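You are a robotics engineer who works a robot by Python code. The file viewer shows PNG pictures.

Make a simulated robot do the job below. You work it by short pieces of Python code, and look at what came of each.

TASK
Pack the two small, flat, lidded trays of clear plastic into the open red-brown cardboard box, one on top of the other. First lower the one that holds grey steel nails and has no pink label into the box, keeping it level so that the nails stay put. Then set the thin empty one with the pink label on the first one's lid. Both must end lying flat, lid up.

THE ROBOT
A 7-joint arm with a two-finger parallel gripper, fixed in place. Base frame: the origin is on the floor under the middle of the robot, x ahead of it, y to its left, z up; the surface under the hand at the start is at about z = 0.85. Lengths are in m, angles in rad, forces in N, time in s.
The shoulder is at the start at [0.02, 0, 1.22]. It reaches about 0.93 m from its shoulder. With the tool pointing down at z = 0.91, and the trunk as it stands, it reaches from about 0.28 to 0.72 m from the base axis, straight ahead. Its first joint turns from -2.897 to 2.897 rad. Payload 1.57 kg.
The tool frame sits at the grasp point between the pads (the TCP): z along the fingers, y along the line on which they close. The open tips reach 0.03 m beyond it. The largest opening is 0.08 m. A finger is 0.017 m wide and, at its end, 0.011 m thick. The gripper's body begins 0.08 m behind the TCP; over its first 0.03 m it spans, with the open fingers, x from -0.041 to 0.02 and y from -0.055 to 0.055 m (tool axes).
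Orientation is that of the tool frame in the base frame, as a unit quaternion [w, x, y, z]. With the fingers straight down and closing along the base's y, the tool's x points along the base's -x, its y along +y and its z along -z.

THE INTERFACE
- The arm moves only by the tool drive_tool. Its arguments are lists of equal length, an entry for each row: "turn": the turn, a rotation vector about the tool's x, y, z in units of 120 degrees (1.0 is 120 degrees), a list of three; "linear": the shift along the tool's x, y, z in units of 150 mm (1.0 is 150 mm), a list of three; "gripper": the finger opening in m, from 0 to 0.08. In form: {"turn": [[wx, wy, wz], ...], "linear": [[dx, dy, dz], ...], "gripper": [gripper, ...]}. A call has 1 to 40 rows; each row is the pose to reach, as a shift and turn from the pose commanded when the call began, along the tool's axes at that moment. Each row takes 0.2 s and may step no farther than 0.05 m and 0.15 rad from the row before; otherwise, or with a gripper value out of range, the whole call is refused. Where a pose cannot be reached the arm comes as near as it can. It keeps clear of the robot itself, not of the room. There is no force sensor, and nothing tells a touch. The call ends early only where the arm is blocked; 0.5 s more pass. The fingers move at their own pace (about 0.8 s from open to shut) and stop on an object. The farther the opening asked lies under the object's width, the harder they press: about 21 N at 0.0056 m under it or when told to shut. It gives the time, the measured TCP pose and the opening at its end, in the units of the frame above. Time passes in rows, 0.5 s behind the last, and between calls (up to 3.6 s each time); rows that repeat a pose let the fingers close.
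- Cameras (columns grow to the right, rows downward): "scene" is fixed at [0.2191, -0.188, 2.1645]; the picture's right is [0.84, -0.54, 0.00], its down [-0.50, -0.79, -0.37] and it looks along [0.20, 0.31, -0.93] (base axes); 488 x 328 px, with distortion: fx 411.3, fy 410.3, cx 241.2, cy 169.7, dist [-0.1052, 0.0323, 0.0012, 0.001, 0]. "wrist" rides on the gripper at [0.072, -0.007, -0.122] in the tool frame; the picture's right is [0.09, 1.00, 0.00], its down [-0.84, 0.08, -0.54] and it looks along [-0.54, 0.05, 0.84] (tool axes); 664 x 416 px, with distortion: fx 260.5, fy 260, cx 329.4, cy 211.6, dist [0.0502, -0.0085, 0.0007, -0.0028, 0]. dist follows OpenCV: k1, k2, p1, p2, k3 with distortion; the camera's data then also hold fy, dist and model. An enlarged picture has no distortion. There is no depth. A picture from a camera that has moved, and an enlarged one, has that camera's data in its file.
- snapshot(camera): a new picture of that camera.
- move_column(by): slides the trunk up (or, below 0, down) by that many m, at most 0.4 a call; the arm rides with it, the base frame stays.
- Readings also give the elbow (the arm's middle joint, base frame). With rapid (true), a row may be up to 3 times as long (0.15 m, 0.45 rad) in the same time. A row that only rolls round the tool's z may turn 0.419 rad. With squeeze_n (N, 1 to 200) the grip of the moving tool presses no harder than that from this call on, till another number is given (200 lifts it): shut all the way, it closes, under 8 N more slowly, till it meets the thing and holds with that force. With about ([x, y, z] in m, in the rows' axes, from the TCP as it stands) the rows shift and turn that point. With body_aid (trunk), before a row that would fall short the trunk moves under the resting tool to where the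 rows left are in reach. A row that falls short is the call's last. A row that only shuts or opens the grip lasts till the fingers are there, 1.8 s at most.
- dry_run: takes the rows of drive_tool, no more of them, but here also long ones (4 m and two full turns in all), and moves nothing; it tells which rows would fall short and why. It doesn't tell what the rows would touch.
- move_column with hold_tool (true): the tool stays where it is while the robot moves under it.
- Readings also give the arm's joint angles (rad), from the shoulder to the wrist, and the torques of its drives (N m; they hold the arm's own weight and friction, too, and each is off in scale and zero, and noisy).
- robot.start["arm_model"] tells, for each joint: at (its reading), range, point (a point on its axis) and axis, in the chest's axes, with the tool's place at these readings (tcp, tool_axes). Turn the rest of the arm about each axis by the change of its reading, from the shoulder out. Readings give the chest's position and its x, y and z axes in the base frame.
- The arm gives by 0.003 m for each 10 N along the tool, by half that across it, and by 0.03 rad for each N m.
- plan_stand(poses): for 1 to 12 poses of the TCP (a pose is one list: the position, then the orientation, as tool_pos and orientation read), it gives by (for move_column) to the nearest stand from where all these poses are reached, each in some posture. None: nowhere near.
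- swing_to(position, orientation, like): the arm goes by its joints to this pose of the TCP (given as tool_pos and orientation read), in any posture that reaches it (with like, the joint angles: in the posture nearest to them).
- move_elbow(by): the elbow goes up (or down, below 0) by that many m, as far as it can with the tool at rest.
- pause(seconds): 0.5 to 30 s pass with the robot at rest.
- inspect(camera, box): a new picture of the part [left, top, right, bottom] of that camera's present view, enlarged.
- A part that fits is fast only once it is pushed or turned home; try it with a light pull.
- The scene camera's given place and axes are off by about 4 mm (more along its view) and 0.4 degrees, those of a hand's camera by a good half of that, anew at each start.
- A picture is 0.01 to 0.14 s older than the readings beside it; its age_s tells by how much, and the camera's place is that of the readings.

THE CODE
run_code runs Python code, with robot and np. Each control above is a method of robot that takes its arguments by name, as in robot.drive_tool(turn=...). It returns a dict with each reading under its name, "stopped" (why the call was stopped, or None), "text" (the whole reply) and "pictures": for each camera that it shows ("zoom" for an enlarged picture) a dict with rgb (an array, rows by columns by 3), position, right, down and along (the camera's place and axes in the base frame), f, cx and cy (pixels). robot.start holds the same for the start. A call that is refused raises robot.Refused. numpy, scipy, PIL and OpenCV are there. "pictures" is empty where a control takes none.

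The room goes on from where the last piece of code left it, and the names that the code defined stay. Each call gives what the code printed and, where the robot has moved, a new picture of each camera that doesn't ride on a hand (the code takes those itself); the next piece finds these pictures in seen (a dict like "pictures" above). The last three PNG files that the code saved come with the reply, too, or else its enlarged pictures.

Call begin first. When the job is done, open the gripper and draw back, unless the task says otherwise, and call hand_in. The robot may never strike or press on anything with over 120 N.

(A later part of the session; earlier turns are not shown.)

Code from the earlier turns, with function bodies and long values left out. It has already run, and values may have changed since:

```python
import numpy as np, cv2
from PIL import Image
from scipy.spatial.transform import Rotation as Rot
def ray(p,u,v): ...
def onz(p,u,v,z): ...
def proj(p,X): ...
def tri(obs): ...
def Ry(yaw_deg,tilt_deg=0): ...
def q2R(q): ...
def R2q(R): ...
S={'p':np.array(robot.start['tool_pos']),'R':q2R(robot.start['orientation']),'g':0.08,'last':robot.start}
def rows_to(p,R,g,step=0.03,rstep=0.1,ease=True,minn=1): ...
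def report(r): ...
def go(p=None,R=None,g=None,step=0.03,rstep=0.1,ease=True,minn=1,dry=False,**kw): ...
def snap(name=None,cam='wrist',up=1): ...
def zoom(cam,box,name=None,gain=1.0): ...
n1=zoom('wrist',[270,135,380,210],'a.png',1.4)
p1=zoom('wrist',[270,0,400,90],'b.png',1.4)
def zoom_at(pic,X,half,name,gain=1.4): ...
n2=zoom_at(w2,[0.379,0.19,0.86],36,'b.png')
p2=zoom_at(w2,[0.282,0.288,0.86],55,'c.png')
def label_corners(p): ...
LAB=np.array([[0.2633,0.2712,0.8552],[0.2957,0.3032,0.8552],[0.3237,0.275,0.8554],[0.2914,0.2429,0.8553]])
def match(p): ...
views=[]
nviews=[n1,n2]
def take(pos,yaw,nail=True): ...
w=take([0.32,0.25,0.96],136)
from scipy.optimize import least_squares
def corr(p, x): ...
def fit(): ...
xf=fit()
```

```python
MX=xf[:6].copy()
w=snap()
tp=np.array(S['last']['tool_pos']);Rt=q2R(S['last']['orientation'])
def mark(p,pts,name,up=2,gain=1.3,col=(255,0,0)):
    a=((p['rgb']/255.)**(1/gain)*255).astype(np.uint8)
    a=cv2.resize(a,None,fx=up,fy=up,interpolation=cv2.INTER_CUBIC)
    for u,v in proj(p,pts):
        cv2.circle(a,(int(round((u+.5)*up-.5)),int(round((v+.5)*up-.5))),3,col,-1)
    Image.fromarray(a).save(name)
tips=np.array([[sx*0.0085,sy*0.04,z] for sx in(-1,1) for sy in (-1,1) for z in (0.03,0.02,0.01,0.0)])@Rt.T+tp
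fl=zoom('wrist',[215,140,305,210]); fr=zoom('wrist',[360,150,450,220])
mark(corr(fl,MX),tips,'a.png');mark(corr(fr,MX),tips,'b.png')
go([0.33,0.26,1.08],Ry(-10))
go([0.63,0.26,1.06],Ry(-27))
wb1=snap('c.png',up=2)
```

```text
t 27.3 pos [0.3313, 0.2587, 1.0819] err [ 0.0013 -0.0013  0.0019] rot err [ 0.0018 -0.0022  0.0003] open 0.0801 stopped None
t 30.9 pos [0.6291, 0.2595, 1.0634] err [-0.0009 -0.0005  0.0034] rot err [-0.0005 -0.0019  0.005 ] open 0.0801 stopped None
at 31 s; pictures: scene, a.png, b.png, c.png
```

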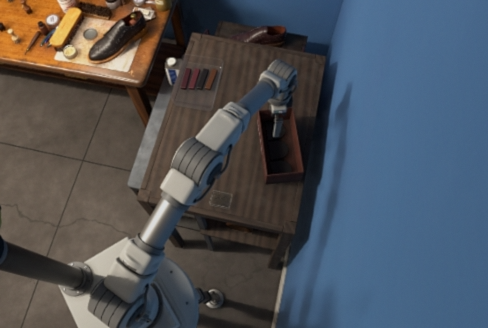

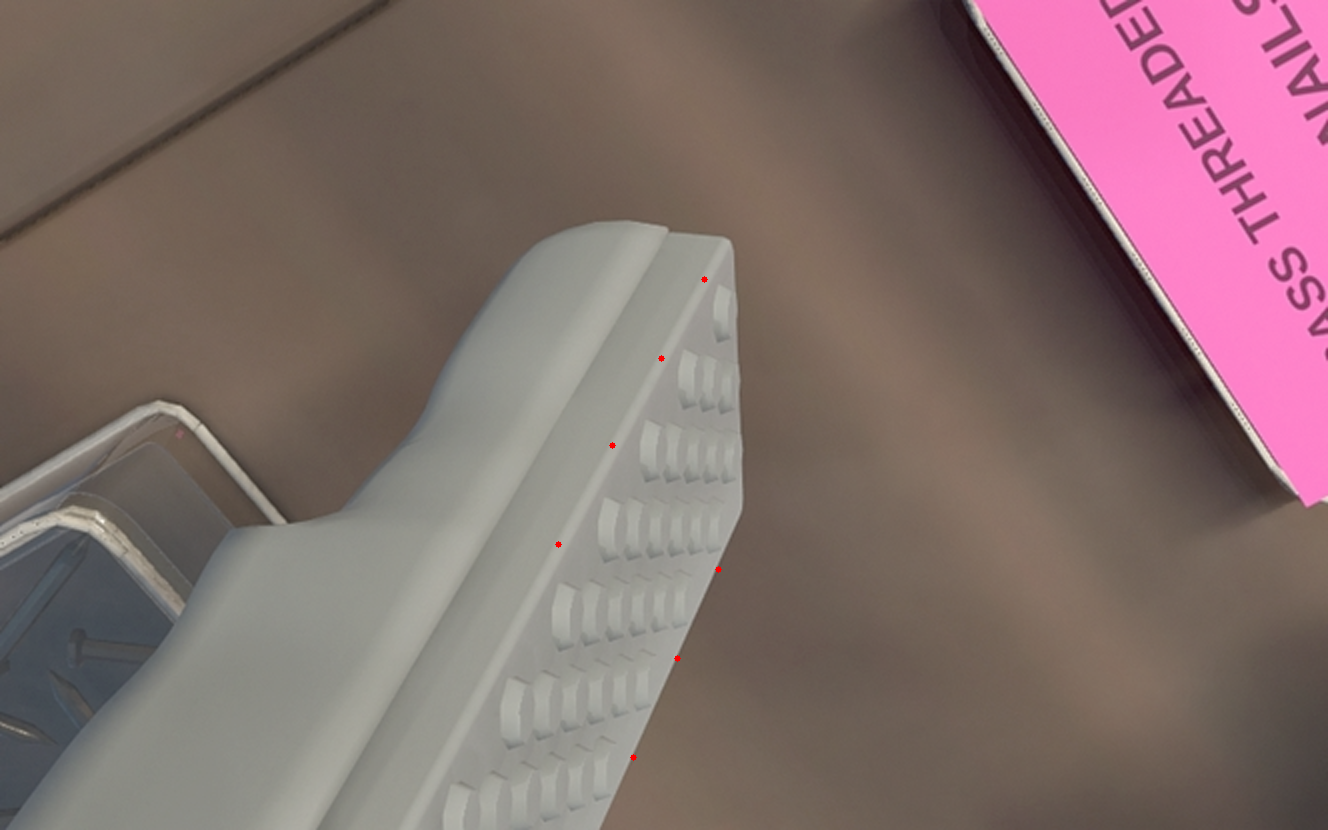

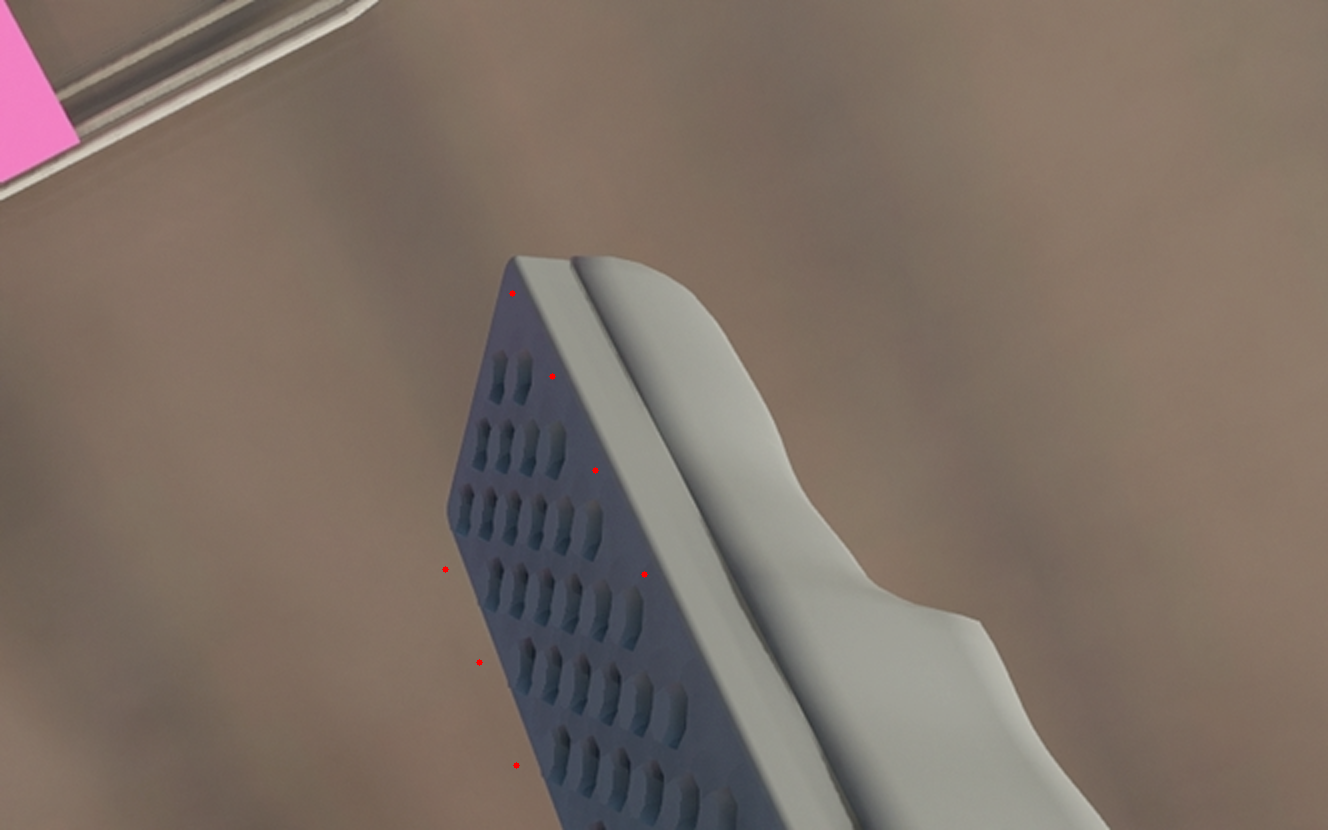

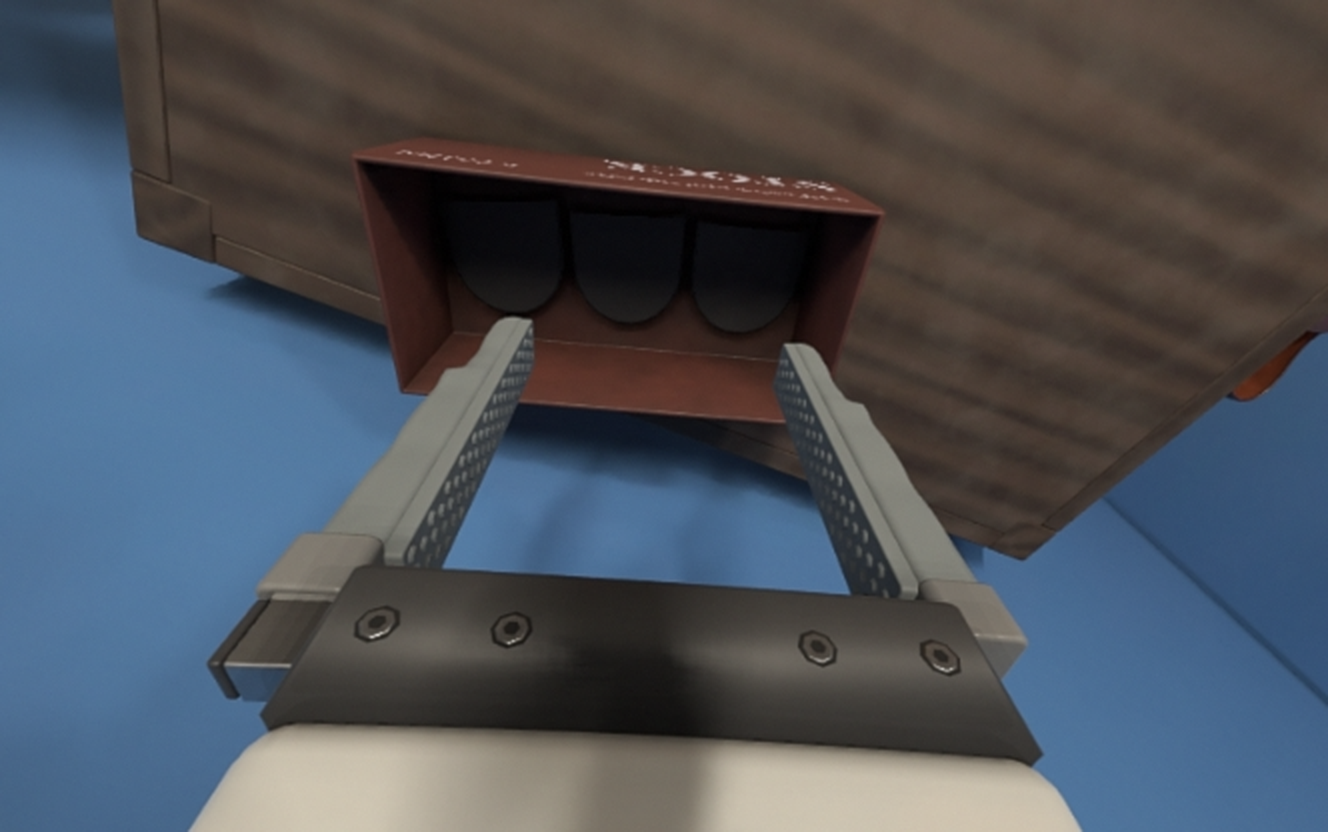

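```python
b1=zoom('wrist',[165,55,455,225]);mark(b1,np.zeros((1,3)),'a.png',gain=2.2)
go([0.675,0.237,1.03],Ry(-27))
wb2=snap()
b2=zoom('wrist',[150,0,520,220]);mark(b2,np.zeros((1,3)),'b.png',gain=2.2)
print(S['last']['text'])
```

```text
t 32.0 pos [0.6773, 0.2373, 1.0331] err [0.0023 0.0003 0.0031] rot err [-0.0005 -0.0019  0.005 ] open 0.0801 stopped None
clock: 32.0
tool_pos: [0.6773, 0.2373, 1.0331]
orientation: [0.001, 0.231, 0.973, 0.0]
opening: 0.0801
joint angles: [-0.351, 1.318, -0.024, 0.408, 0.023, 1.414, 0.808]
joint torques: [0.26, -21.43, -1.39, -6.27, -0.03, -0.21, 0.0]
elbow: [0.3548, 0.1222, 1.2757]
joints allow a turn about the tool's z of: [2.269, -3.84]
trunk travel left (down, up): [-0.4, 0.08]
chest position: [0.0006, 0.0008, 1.2191]
chest axes: [[1.0, 0.0, 0.0], [0.0, 1.0, 0.0], [0.0, 0.0, 1.0]]
at 32 s; pictures: scene, a.png, b.png
```

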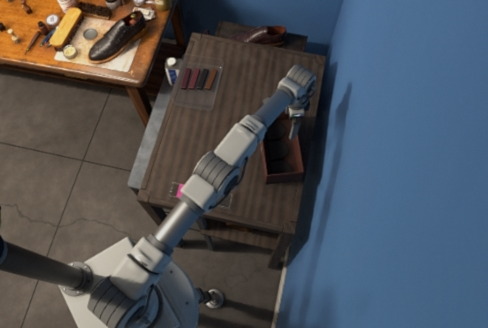

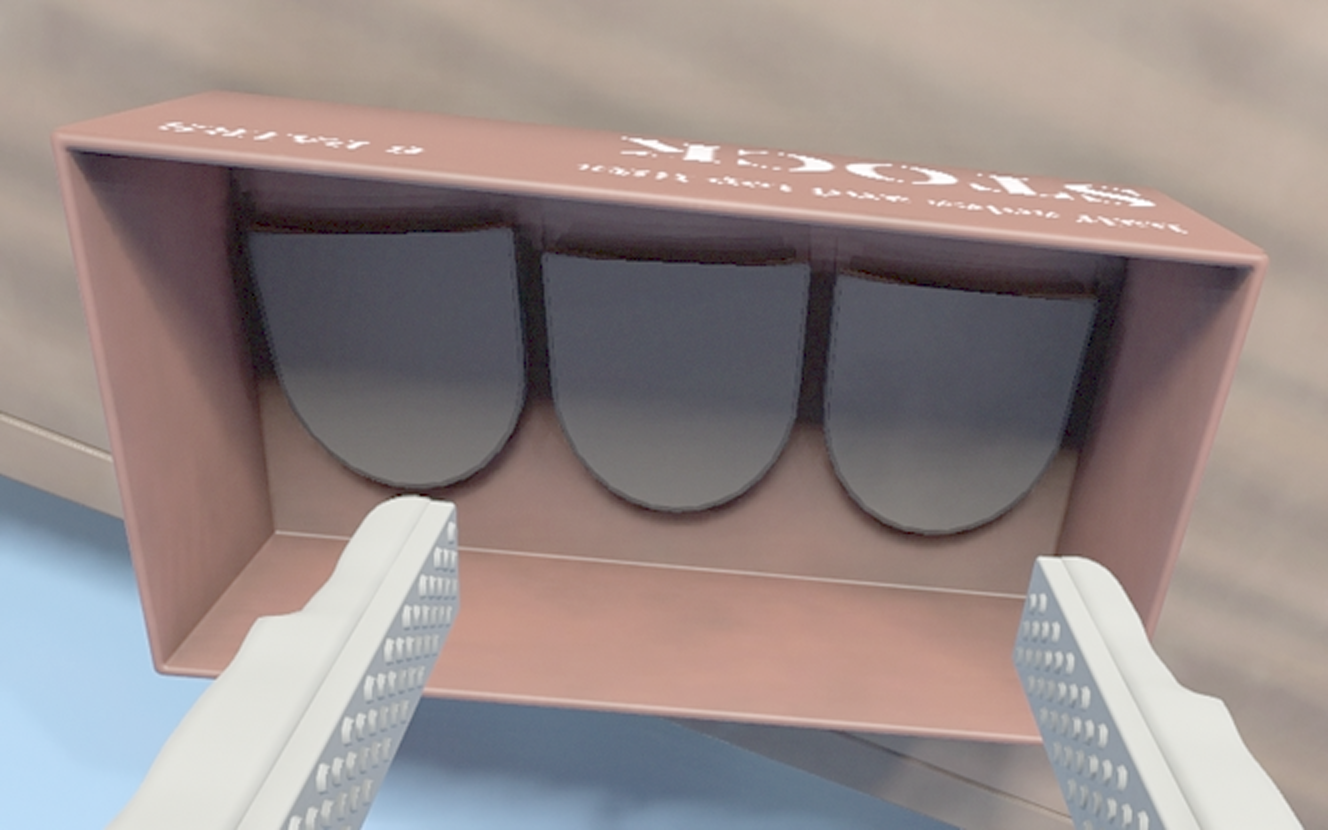

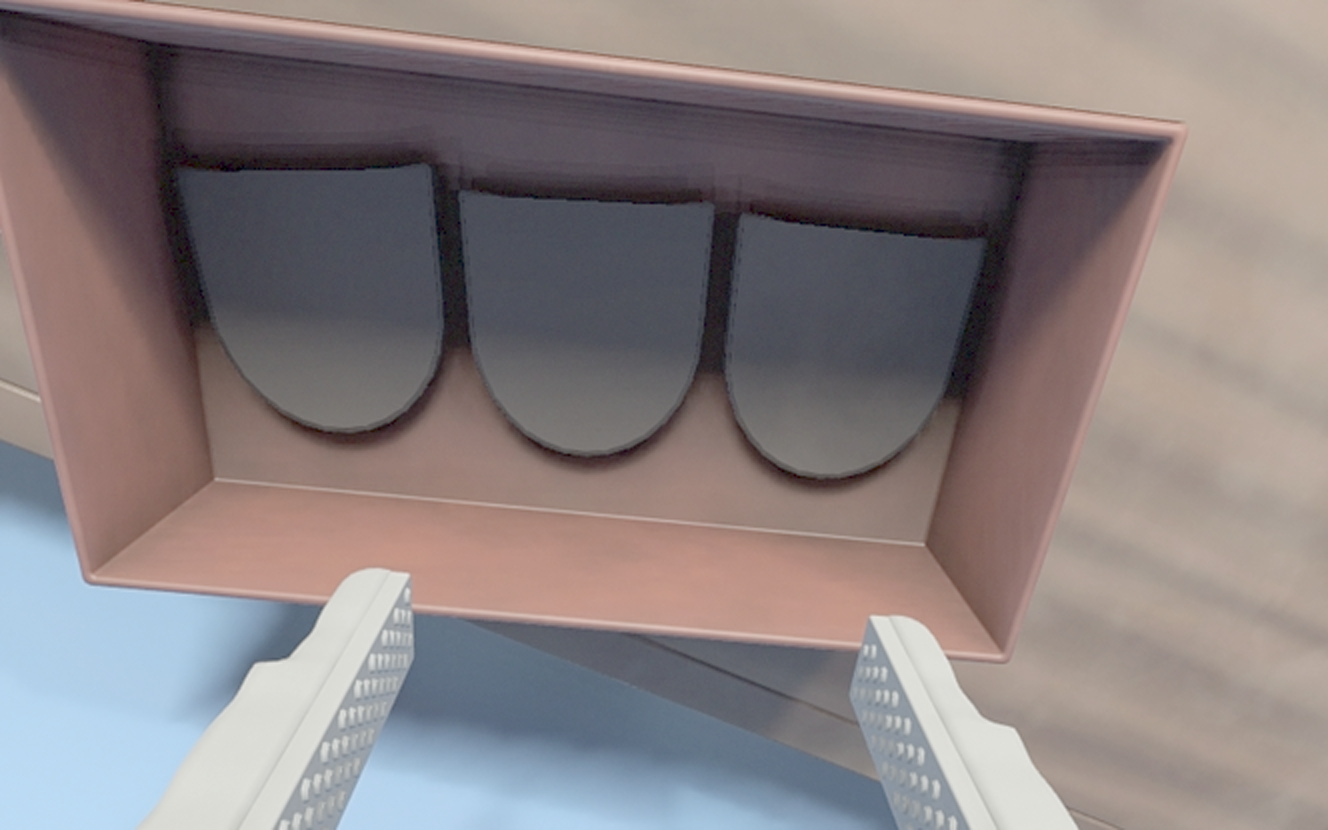

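```python
go([0.61,0.19,1.03],Ry(-27))
wb3=snap()
b3=zoom('wrist',[230,30,600,260]);mark(b3,np.zeros((1,3)),'a.png',gain=2.2)
go([0.645,0.25,1.02],Ry(63))
wb4=snap()
b4=zoom('wrist',[130,0,530,280]);mark(b4,np.zeros((1,3)),'b.png',gain=2.2)
print(S['last']['text'])
```

```text
t 33.4 pos [0.6105, 0.189, 1.0314] err [ 0.0005 -0.001   0.0014] rot err [-0.0009 -0.0039  0.005 ] open 0.0801 stopped None
t 38.5 pos [0.6458, 0.2491, 1.0228] err [ 0.0008 -0.0009  0.0028] rot err [ 0.0038 -0.0024 -0.0057] open 0.0801 stopped None
clock: 38.5
tool_pos: [0.6458, 0.2491, 1.0228]
orientation: [0.002, -0.52, 0.854, 0.001]
opening: 0.0801
joint angles: [-0.278, 1.162, 0.276, 0.785, -0.265, 1.216, -0.613]
joint torques: [-0.14, -20.2, 0.1, -6.12, 0.05, 0.01, -0.01]
elbow: [0.3471, 0.1039, 1.3343]
joints allow a turn about the tool's z of: [3.84, -2.618]
trunk travel left (down, up): [-0.4, 0.08]
chest position: [0.0006, 0.0008, 1.2191]
chest axes: [[1.0, 0.0, 0.0], [0.0, 1.0, 0.0], [0.0, 0.0, 1.0]]
at 39 s; pictures: scene, a.png, b.png
```

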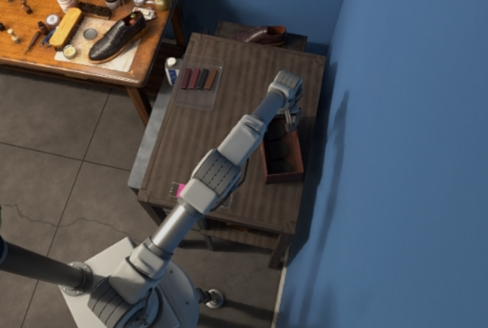

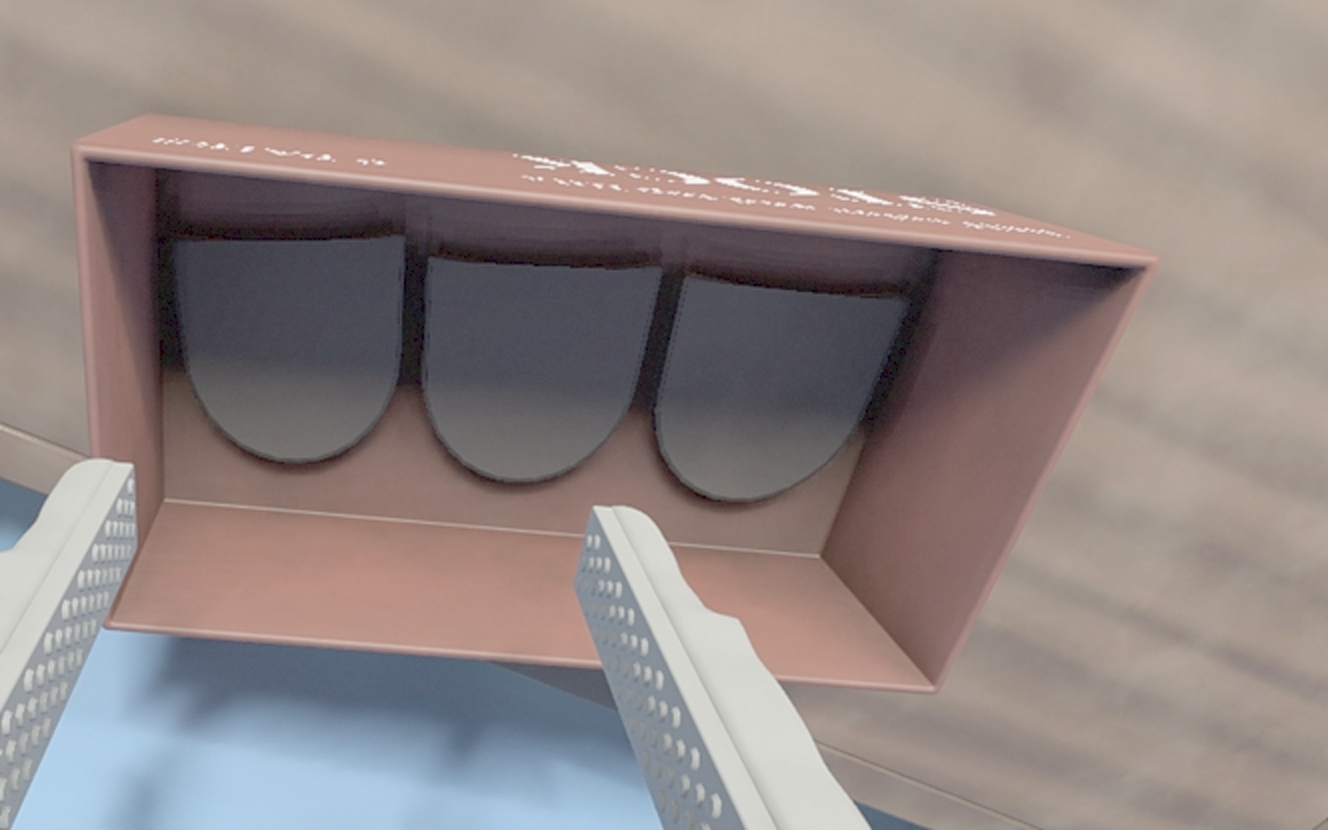

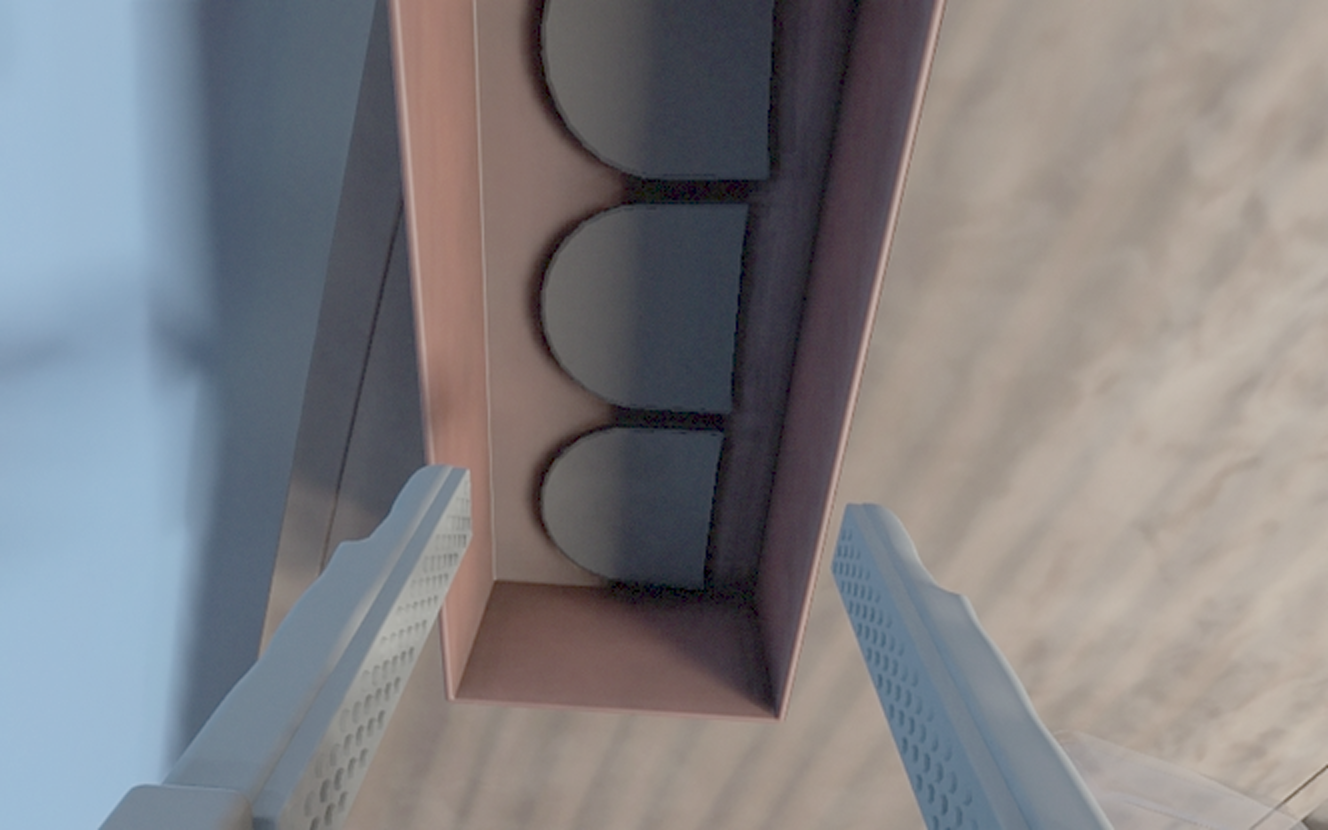

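```python
B=[corr(b,MX) for b in (b1,b2,b3,b4)]
def T(name,*uvs):
    obs=[(B[i],(uv[0]+.5)/2-.5,(uv[1]+.5)/2-.5) for i,uv in enumerate(uvs) if uv]
    X,r=tri(obs); print(name,X,np.round(np.array(r)*1000,1)); return X
rimA=T('rim near-left',(52,133),None,(72,145))
rimB=T('rim far-left',(1269,254),(1188,123),(1160,257),(783,722))
rimC=T('rim far-right',None,(1008,663),(937,695),(447,700))
rimD=T('rim near-right',(157,674),(85,584),(103,629))
flD=T('floor near-right',(274,532),(215,479),(165,499))
flC=T('floor far-right',None,(924,544),(821,555),(496,580))
h1=T('mid heel a',(542,252),(459,191),(428,255),(748,203))
h2=T('mid heel b',(810,264),(714,202),(662,266),(731,412))
T('near heel b',(513,227),(430,163),(404,235),(768,180))
T('far heel a',(836,274),(740,212),(684,275),(724,432))
T('far heel b',(1096,298),(986,238),(908,297),(703,588))
T('outer bottom',(217,91),None,(148,114))
```

```text
rim near-left [0.5387 0.1541 0.9322] [0. 0.]
rim far-left [0.6435 0.3638 0.9319] [0.2 1.3 1.  1.2]
rim far-right [0.7483 0.3116 0.9318] [1.4 1.1 1.3]
rim near-right [0.6444 0.0996 0.929 ] [0.5 0.3 0.3]
floor near-right [0.6426 0.1035 0.8489] [1.  0.7 0.5]
floor far-right [0.7441 0.3105 0.8527] [1.3 0.9 1. ]
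mid heel a [0.5997 0.2145 0.8581] [0.6 1.4 0.5 0.9]
mid heel b [0.6271 0.277  0.8586] [0.5 1.4 0.6 1. ]
near heel b [0.5917 0.2104 0.8593] [0.4 1.1 0.8 0.8]
far heel a [0.6317 0.2826 0.8597] [0.6 1.5 0.9 0.9]
far heel b [0.662  0.3431 0.8592] [0.6 1.4 1.1 0.8]
outer bottom [0.538  0.1532 0.846 ] [0.1 0.1]
at 39 s; pictures: none, as the robot has not moved
```

```python
def rect(p,c,yaw,z,half=0.045,res=0.0002,gain=1.5,grid=True):
    n=int(2*half/res); t=(np.arange(n)-n/2+.5)*res
    a=np.radians(yaw); ex=np.array([np.cos(a),np.sin(a),0]); ey=np.array([-np.sin(a),np.cos(a),0])
    U,V=np.meshgrid(t,-t)
    X=np.array([c[0],c[1],z])+U[...,None]*ex+V[...,None]*ey
    uv=proj(p,X.reshape(-1,3)).reshape(n,n,2).astype(np.float32)
    im=cv2.remap(p['rgb'],uv[...,0],uv[...,1],cv2.INTER_CUBIC)
    im=((im/255.)**(1/gain)*255).astype(np.uint8)
    if grid:
        for k in np.arange(-np.floor(half/0.01),np.floor(half/0.01)+1):
            i=int(n/2+k*0.01/res)
            for l in np.arange(-np.floor(half/0.01),np.floor(half/0.01)+1):
                j=int(n/2+l*0.01/res); cv2.circle(im,(i,j),3 if k==0 and l==0 else 1,(0,255,0),-1)
    return im
def sheet(ims,name,cols=3):
    while len(ims)%cols: ims.append(np.zeros_like(ims[0]))
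    Image.fromarray(np.vstack([np.hstack(ims[i:i+cols]) for i in range(0,len(ims),cols)])).save(name)
sheet([rect(corr(p,MX),[0.3815,0.184],-45,0.865) for p in nviews[:7]][:4]+[rect(corr(nviews[k],MX),[0.3815,0.184],-45,0.865) for k in (4,6)],'a.png')
sheet([rect(corr(views[k]['p'],MX),[0.283,0.283],-45,0.8575) for k in (1,2,3,5,6,7)],'b.png')
sheet([rect(b,[0.6437,0.2323],-26.6,0.859,half=0.06,res=0.00025,gain=2.2) for b in B],'c.png',2)
```

```text
at 39 s; pictures: a.png, b.png, c.png
```

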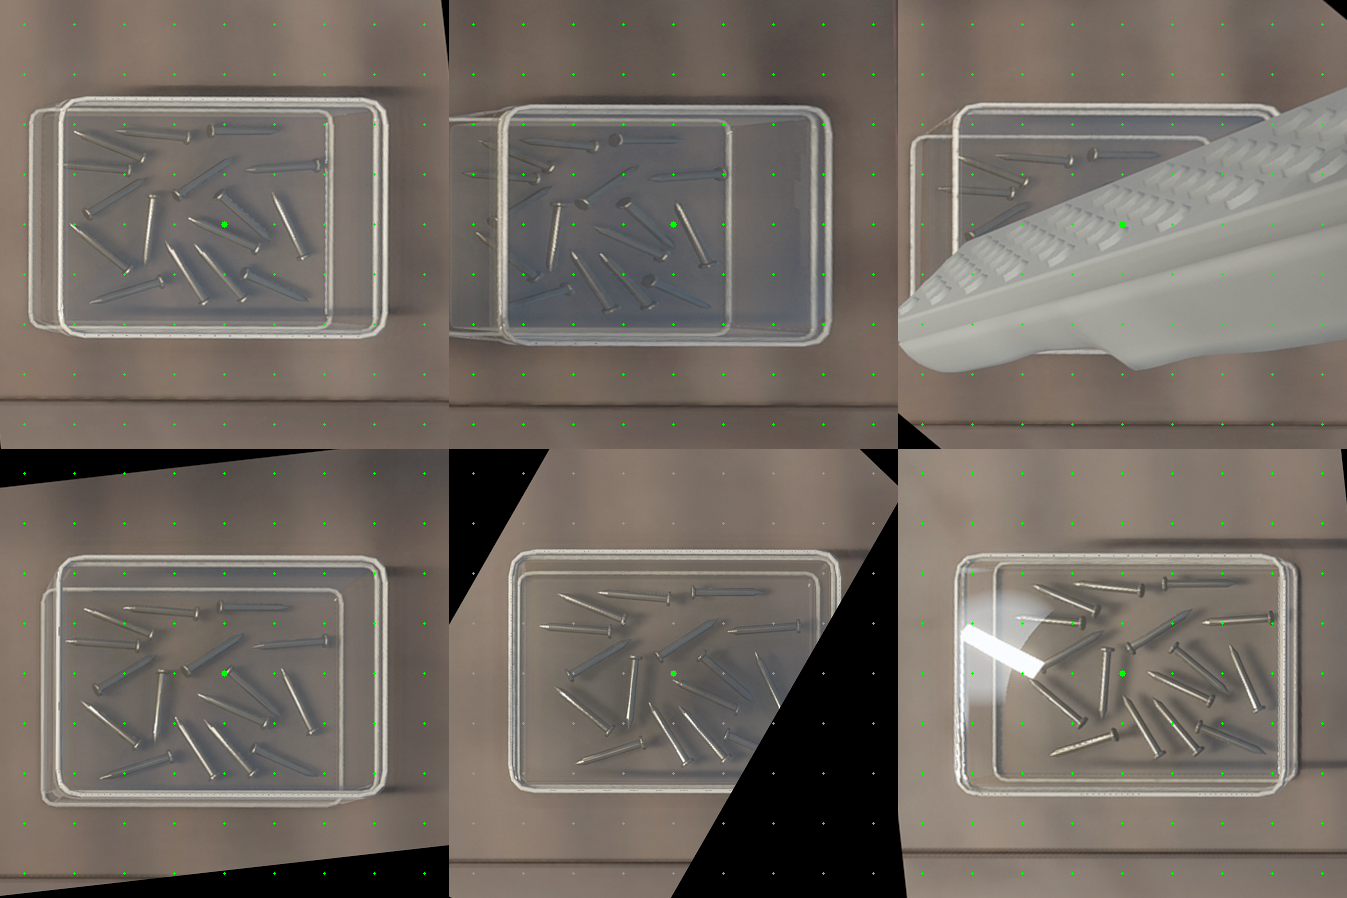

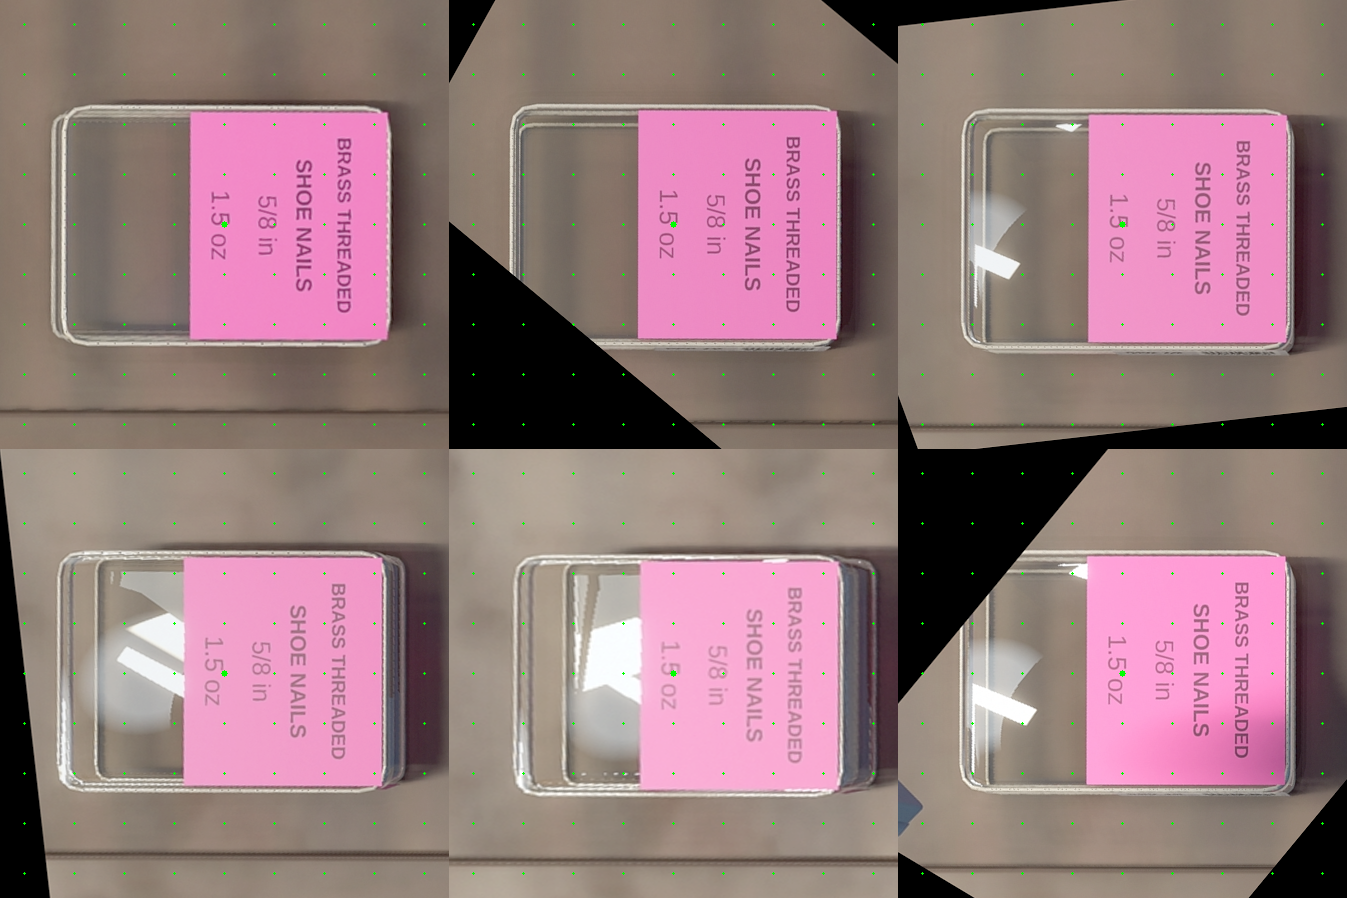

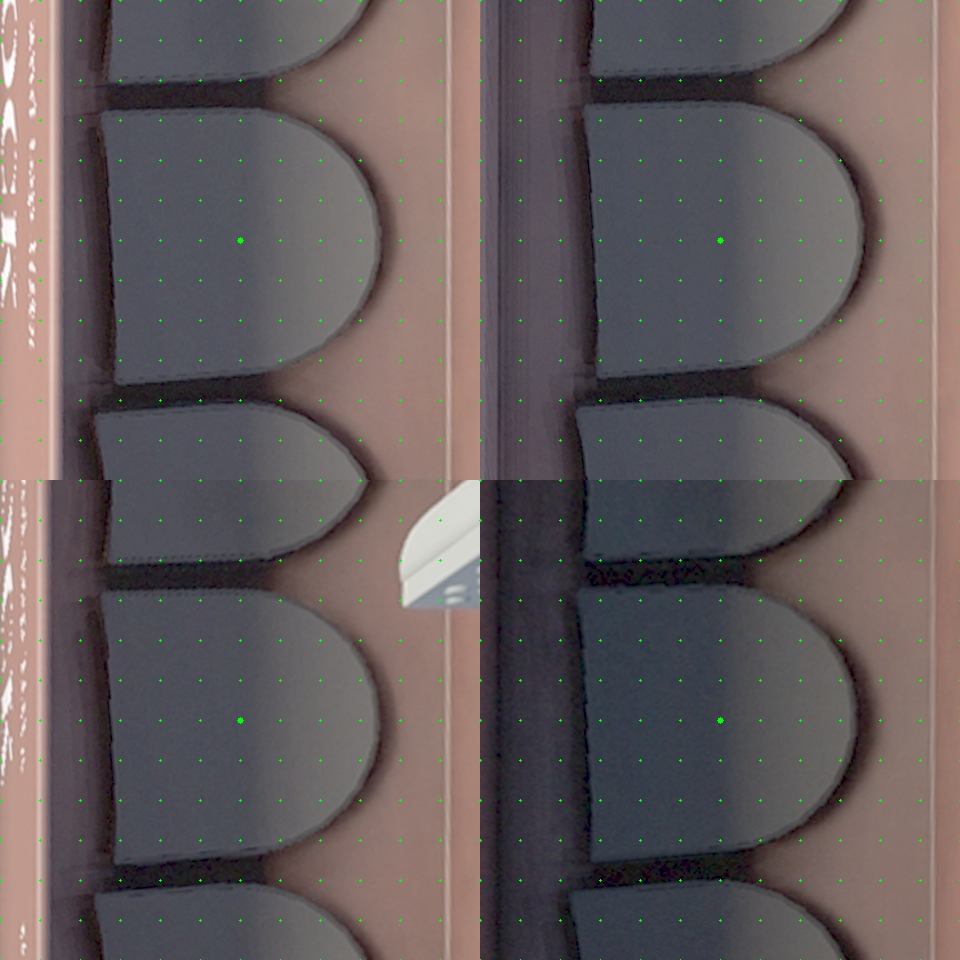

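```python
obs=[(corr(fl,MX),(730,238),(0.0085,-0.04)),(corr(fl,MX),(742,508),(-0.0085,-0.04)),(corr(fr,MX),(515,257),(0.0085,0.04)),(corr(fr,MX),(447,515),(-0.0085,0.04))]
def rr(x):
    return np.concatenate([proj(p,tp+Rt@np.array([xy[0]*x[3]+x[0],xy[1]+x[1],x[2]]))[0]-((np.array(uv)+.5)/2-.5) for p,uv,xy in obs])
s=least_squares(rr,[0,0,0.03,1]);print('tip offset',s.x,s.fun)
TIP=s.x[:3]
def anchor():
    r=S['last']; S['p']=np.array(r['tool_pos'],float); S['R']=q2R(r['orientation'])
def fine(p,R,**kw):
    anchor(); return go(p,R,**kw)
NT=np.array([0.3812,0.1843]); PT=np.array([0.2833,0.2827]); HC=np.array([0.6437,0.2323])
go([0.42,0.20,1.02],Ry(-45))
go([*NT,0.93],Ry(-45))
fine([*NT,0.93],Ry(-45),minn=2)
w=snap('a.png',up=2)
n3=zoom_at(w,[*NT,0.855],60,'b.png')
sheet([rect(corr(n3,MX),NT,-45,0.865),rect(corr(n3,MX),NT,-45,0.8465)],'c.png',2)
```

```text
tip offset [0.0012 0.0006 0.0337 0.9401] [ 0.0758  1.4517 -0.3752  1.9366 -1.2888 -1.8367  1.6573 -1.6138]
t 44.6 pos [0.4208, 0.1993, 1.0218] err [ 0.0008 -0.0007  0.0018] rot err [-0.0004 -0.0063  0.004 ] open 0.0801 stopped None
t 46.0 pos [0.3815, 0.1854, 0.9315] err [0.0003 0.0011 0.0015] rot err [ 0.0014 -0.0071  0.004 ] open 0.0801 stopped None
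t 46.9 pos [0.3836, 0.184, 0.9298] err [ 0.0024 -0.0003 -0.0002] rot err [-0.0022  0.0052 -0.0076] open 0.0801 stopped None
at 47 s; pictures: scene, a.png, b.png, c.png
```

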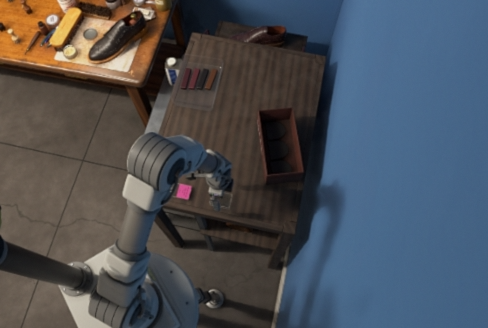

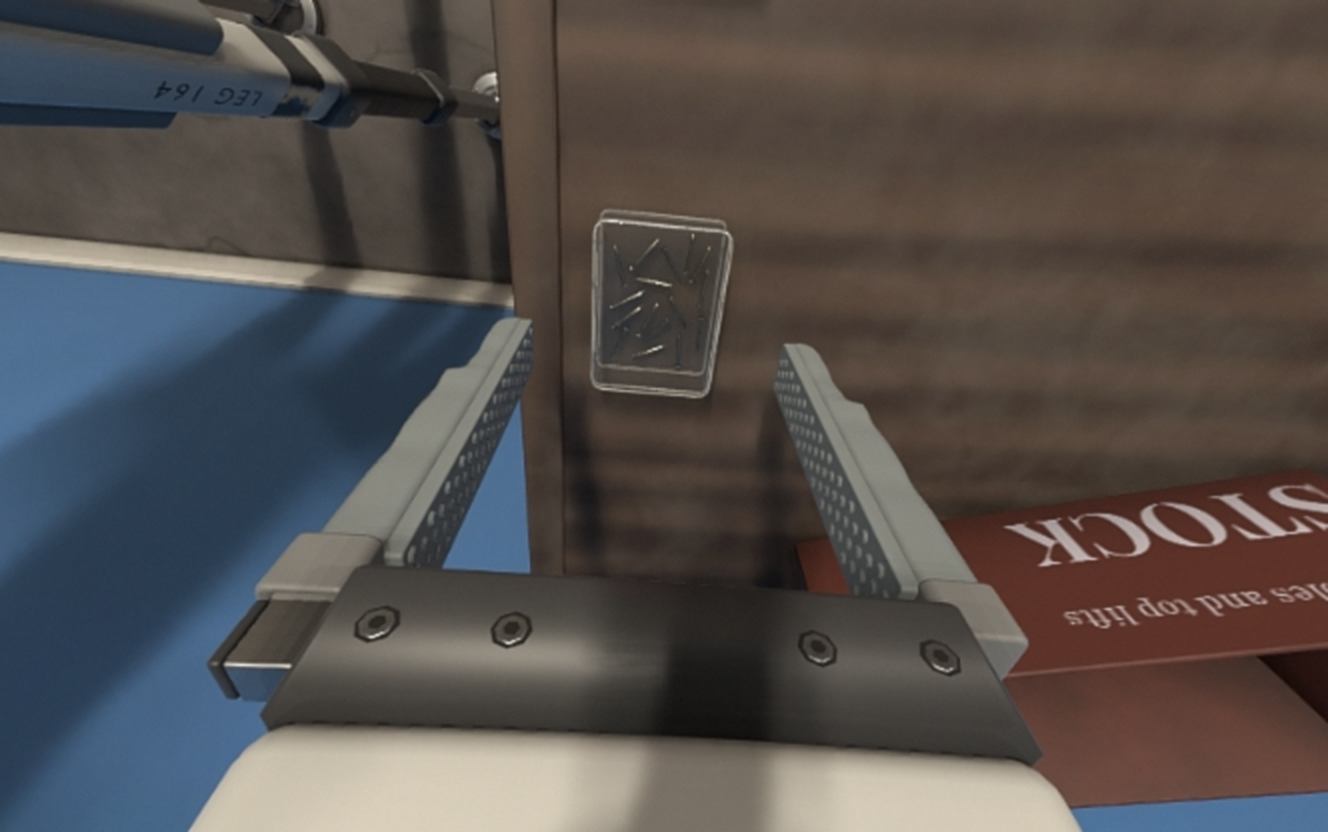

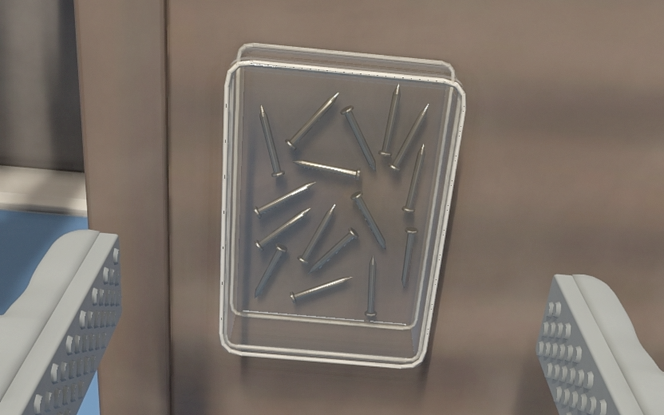

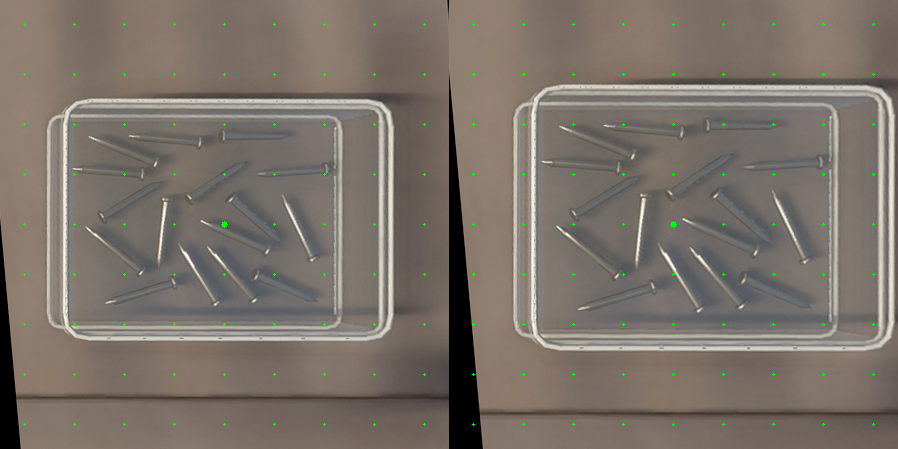

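```python
go([*NT,0.885],Ry(-45),g=0.066,step=0.008)
w=snap('a.png',up=2)
n4=zoom_at(w,[*NT,0.855],75,'b.png')
def intool(p,name,ztop,zbot,half=0.045):
    r=S['last']; tp=np.array(r['tool_pos']); Rt=q2R(r['orientation'])
    yaw=np.degrees(np.arctan2(-Rt[1,0],-Rt[0,0]))
    c=tp+Rt@TIP
    print('tip centre',c,'yaw',yaw)
    sheet([rect(corr(p,MX),c,yaw,ztop,half=half,gain=1.8),rect(corr(p,MX),c,yaw,zbot,half=half,gain=1.8)],name,2)
intool(n4,'c.png',0.865,0.8465)
print(S['last']['joint torques'])
```

```text
t 49.0 pos [0.3827, 0.1832, 0.8845] err [ 0.0015 -0.0011 -0.0005] rot err [-0.0011  0.0026 -0.0068] open 0.0658 stopped None
tip centre [0.3822 0.1844 0.8508] yaw -45.38959158244574
[0.47, -13.7, -0.99, -2.49, 0.09, -0.16, -0.02]
at 49 s; pictures: scene, a.png, b.png, c.png
```

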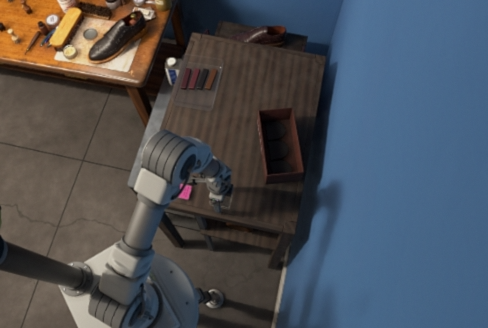

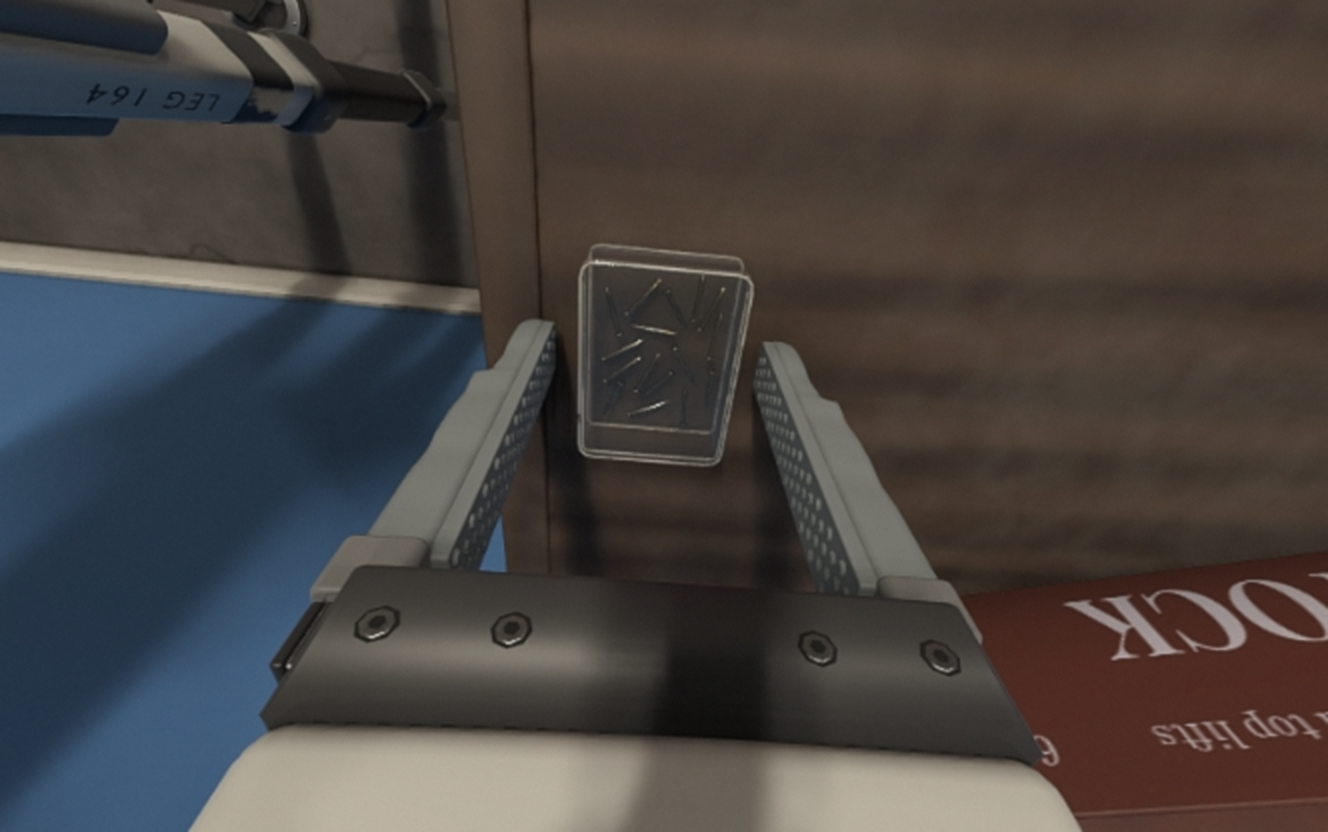

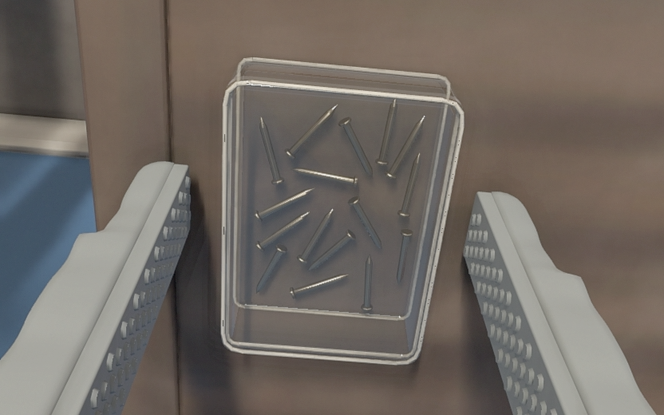

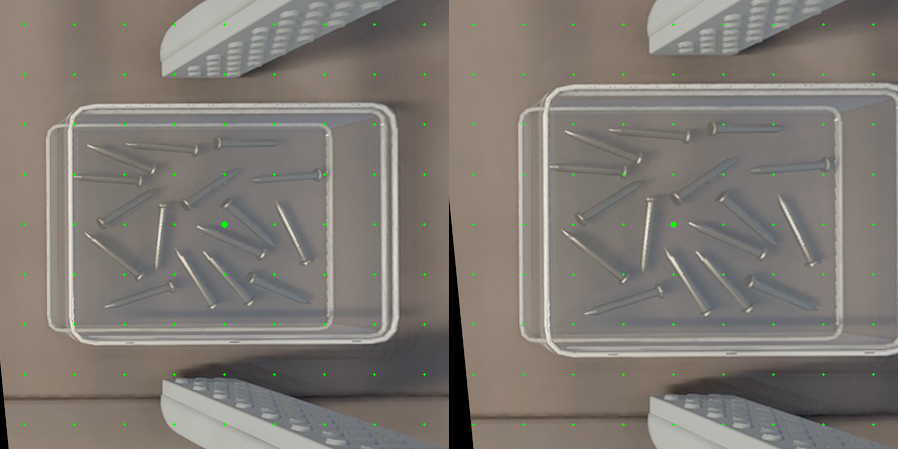

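```python
def grip(g,n=6,**kw):
    r=robot.drive_tool(turn=[[0,0,0]]*n,linear=[[0,0,0]]*n,gripper=[float(g)]*n,**kw); S['g']=g; report(r); return r
grip(0.054,n=2)
grip(0.0,n=6,squeeze_n=8)
zg1=S['last']['tool_pos'][2]
w=snap()
BOXZ=[215,105,445,250]
g0=zoom('wrist',BOXZ,'a.png',1.5)
go(S['p']+[0,0,0.012],step=0.004)
g1=zoom('wrist',BOXZ,'b.png',1.5)
zoom('scene',[180,160,260,225],'c.png',1.4)
```

```text
t 49.8 pos [0.3826, 0.1832, 0.8845] err [ 0.0014 -0.0011 -0.0005] rot err [-0.0011  0.0026 -0.0068] open 0.0537 stopped None
t 51.6 pos [0.3826, 0.1832, 0.8845] err [ 0.0014 -0.0011 -0.0005] rot err [-0.0011  0.0026 -0.0068] open 0.0486 stopped None
t 52.9 pos [0.3805, 0.1828, 0.8968] err [-0.0007 -0.0015 -0.0002] rot err [-0.0011  0.0026 -0.0068] open 0.0486 stopped None
at 53 s; pictures: scene, a.png, b.png, c.png
```

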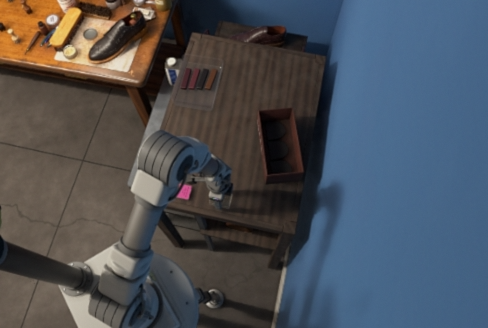

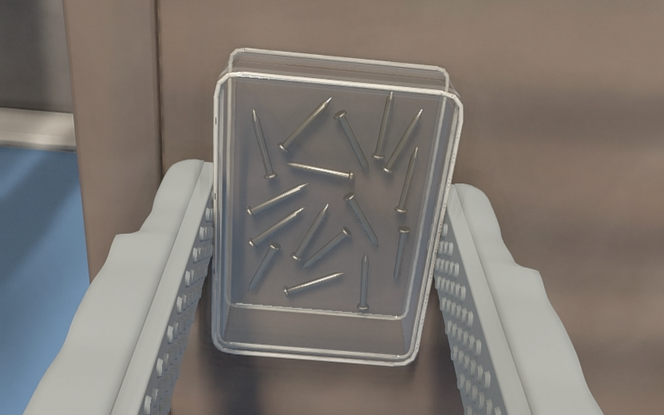

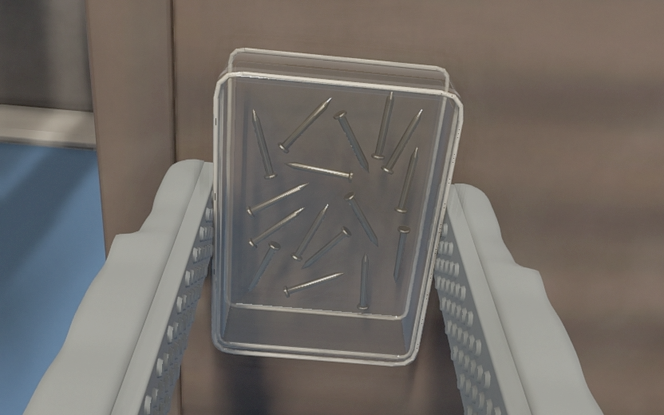

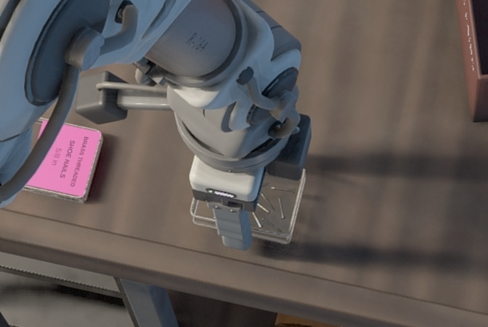

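```python
go([S['p'][0],S['p'][1],1.01],step=0.008)
YB=-26.6
ex=np.array([np.cos(np.radians(YB)),np.sin(np.radians(YB))]); ey=np.array([-ex[1],ex[0]])
tgt=HC-0.0025*ex
go([*tgt,1.01],Ry(YB),step=0.0105)
w=snap('a.png',up=2)
g2=zoom('wrist',BOXZ,'b.png',1.5)
print(S['last']['text'])
```

```text
t 57.6 pos [0.385, 0.1834, 1.0101] err [ 0.0038 -0.0009  0.0001] rot err [-0.0011  0.0026 -0.0068] open 0.0486 stopped None
t 65.6 pos [0.6436, 0.2318, 1.0093] err [ 0.0021 -0.0016 -0.0007] rot err [ 0.0009  0.0039 -0.0039] open 0.0486 stopped None
clock: 65.6
tool_pos: [0.6436, 0.2318, 1.0093]
orientation: [-0.002, 0.232, 0.973, 0.0]
opening: 0.0486
joint angles: [-0.377, 1.14, -0.058, 0.848, 0.058, 1.159, 0.798]
joint torques: [-0.06, -19.85, -1.17, -6.61, -0.01, -0.09, -0.01]
elbow: [0.3372, 0.1256, 1.3395]
joints allow a turn about the tool's z of: [2.443, -4.189]
trunk travel left (down, up): [-0.4, 0.08]
chest position: [0.0006, 0.0008, 1.2197]
chest axes: [[1.0, 0.0, 0.0], [0.0, 1.0, 0.0], [0.0, 0.0, 1.0]]
at 66 s; pictures: scene, a.png, b.png
```

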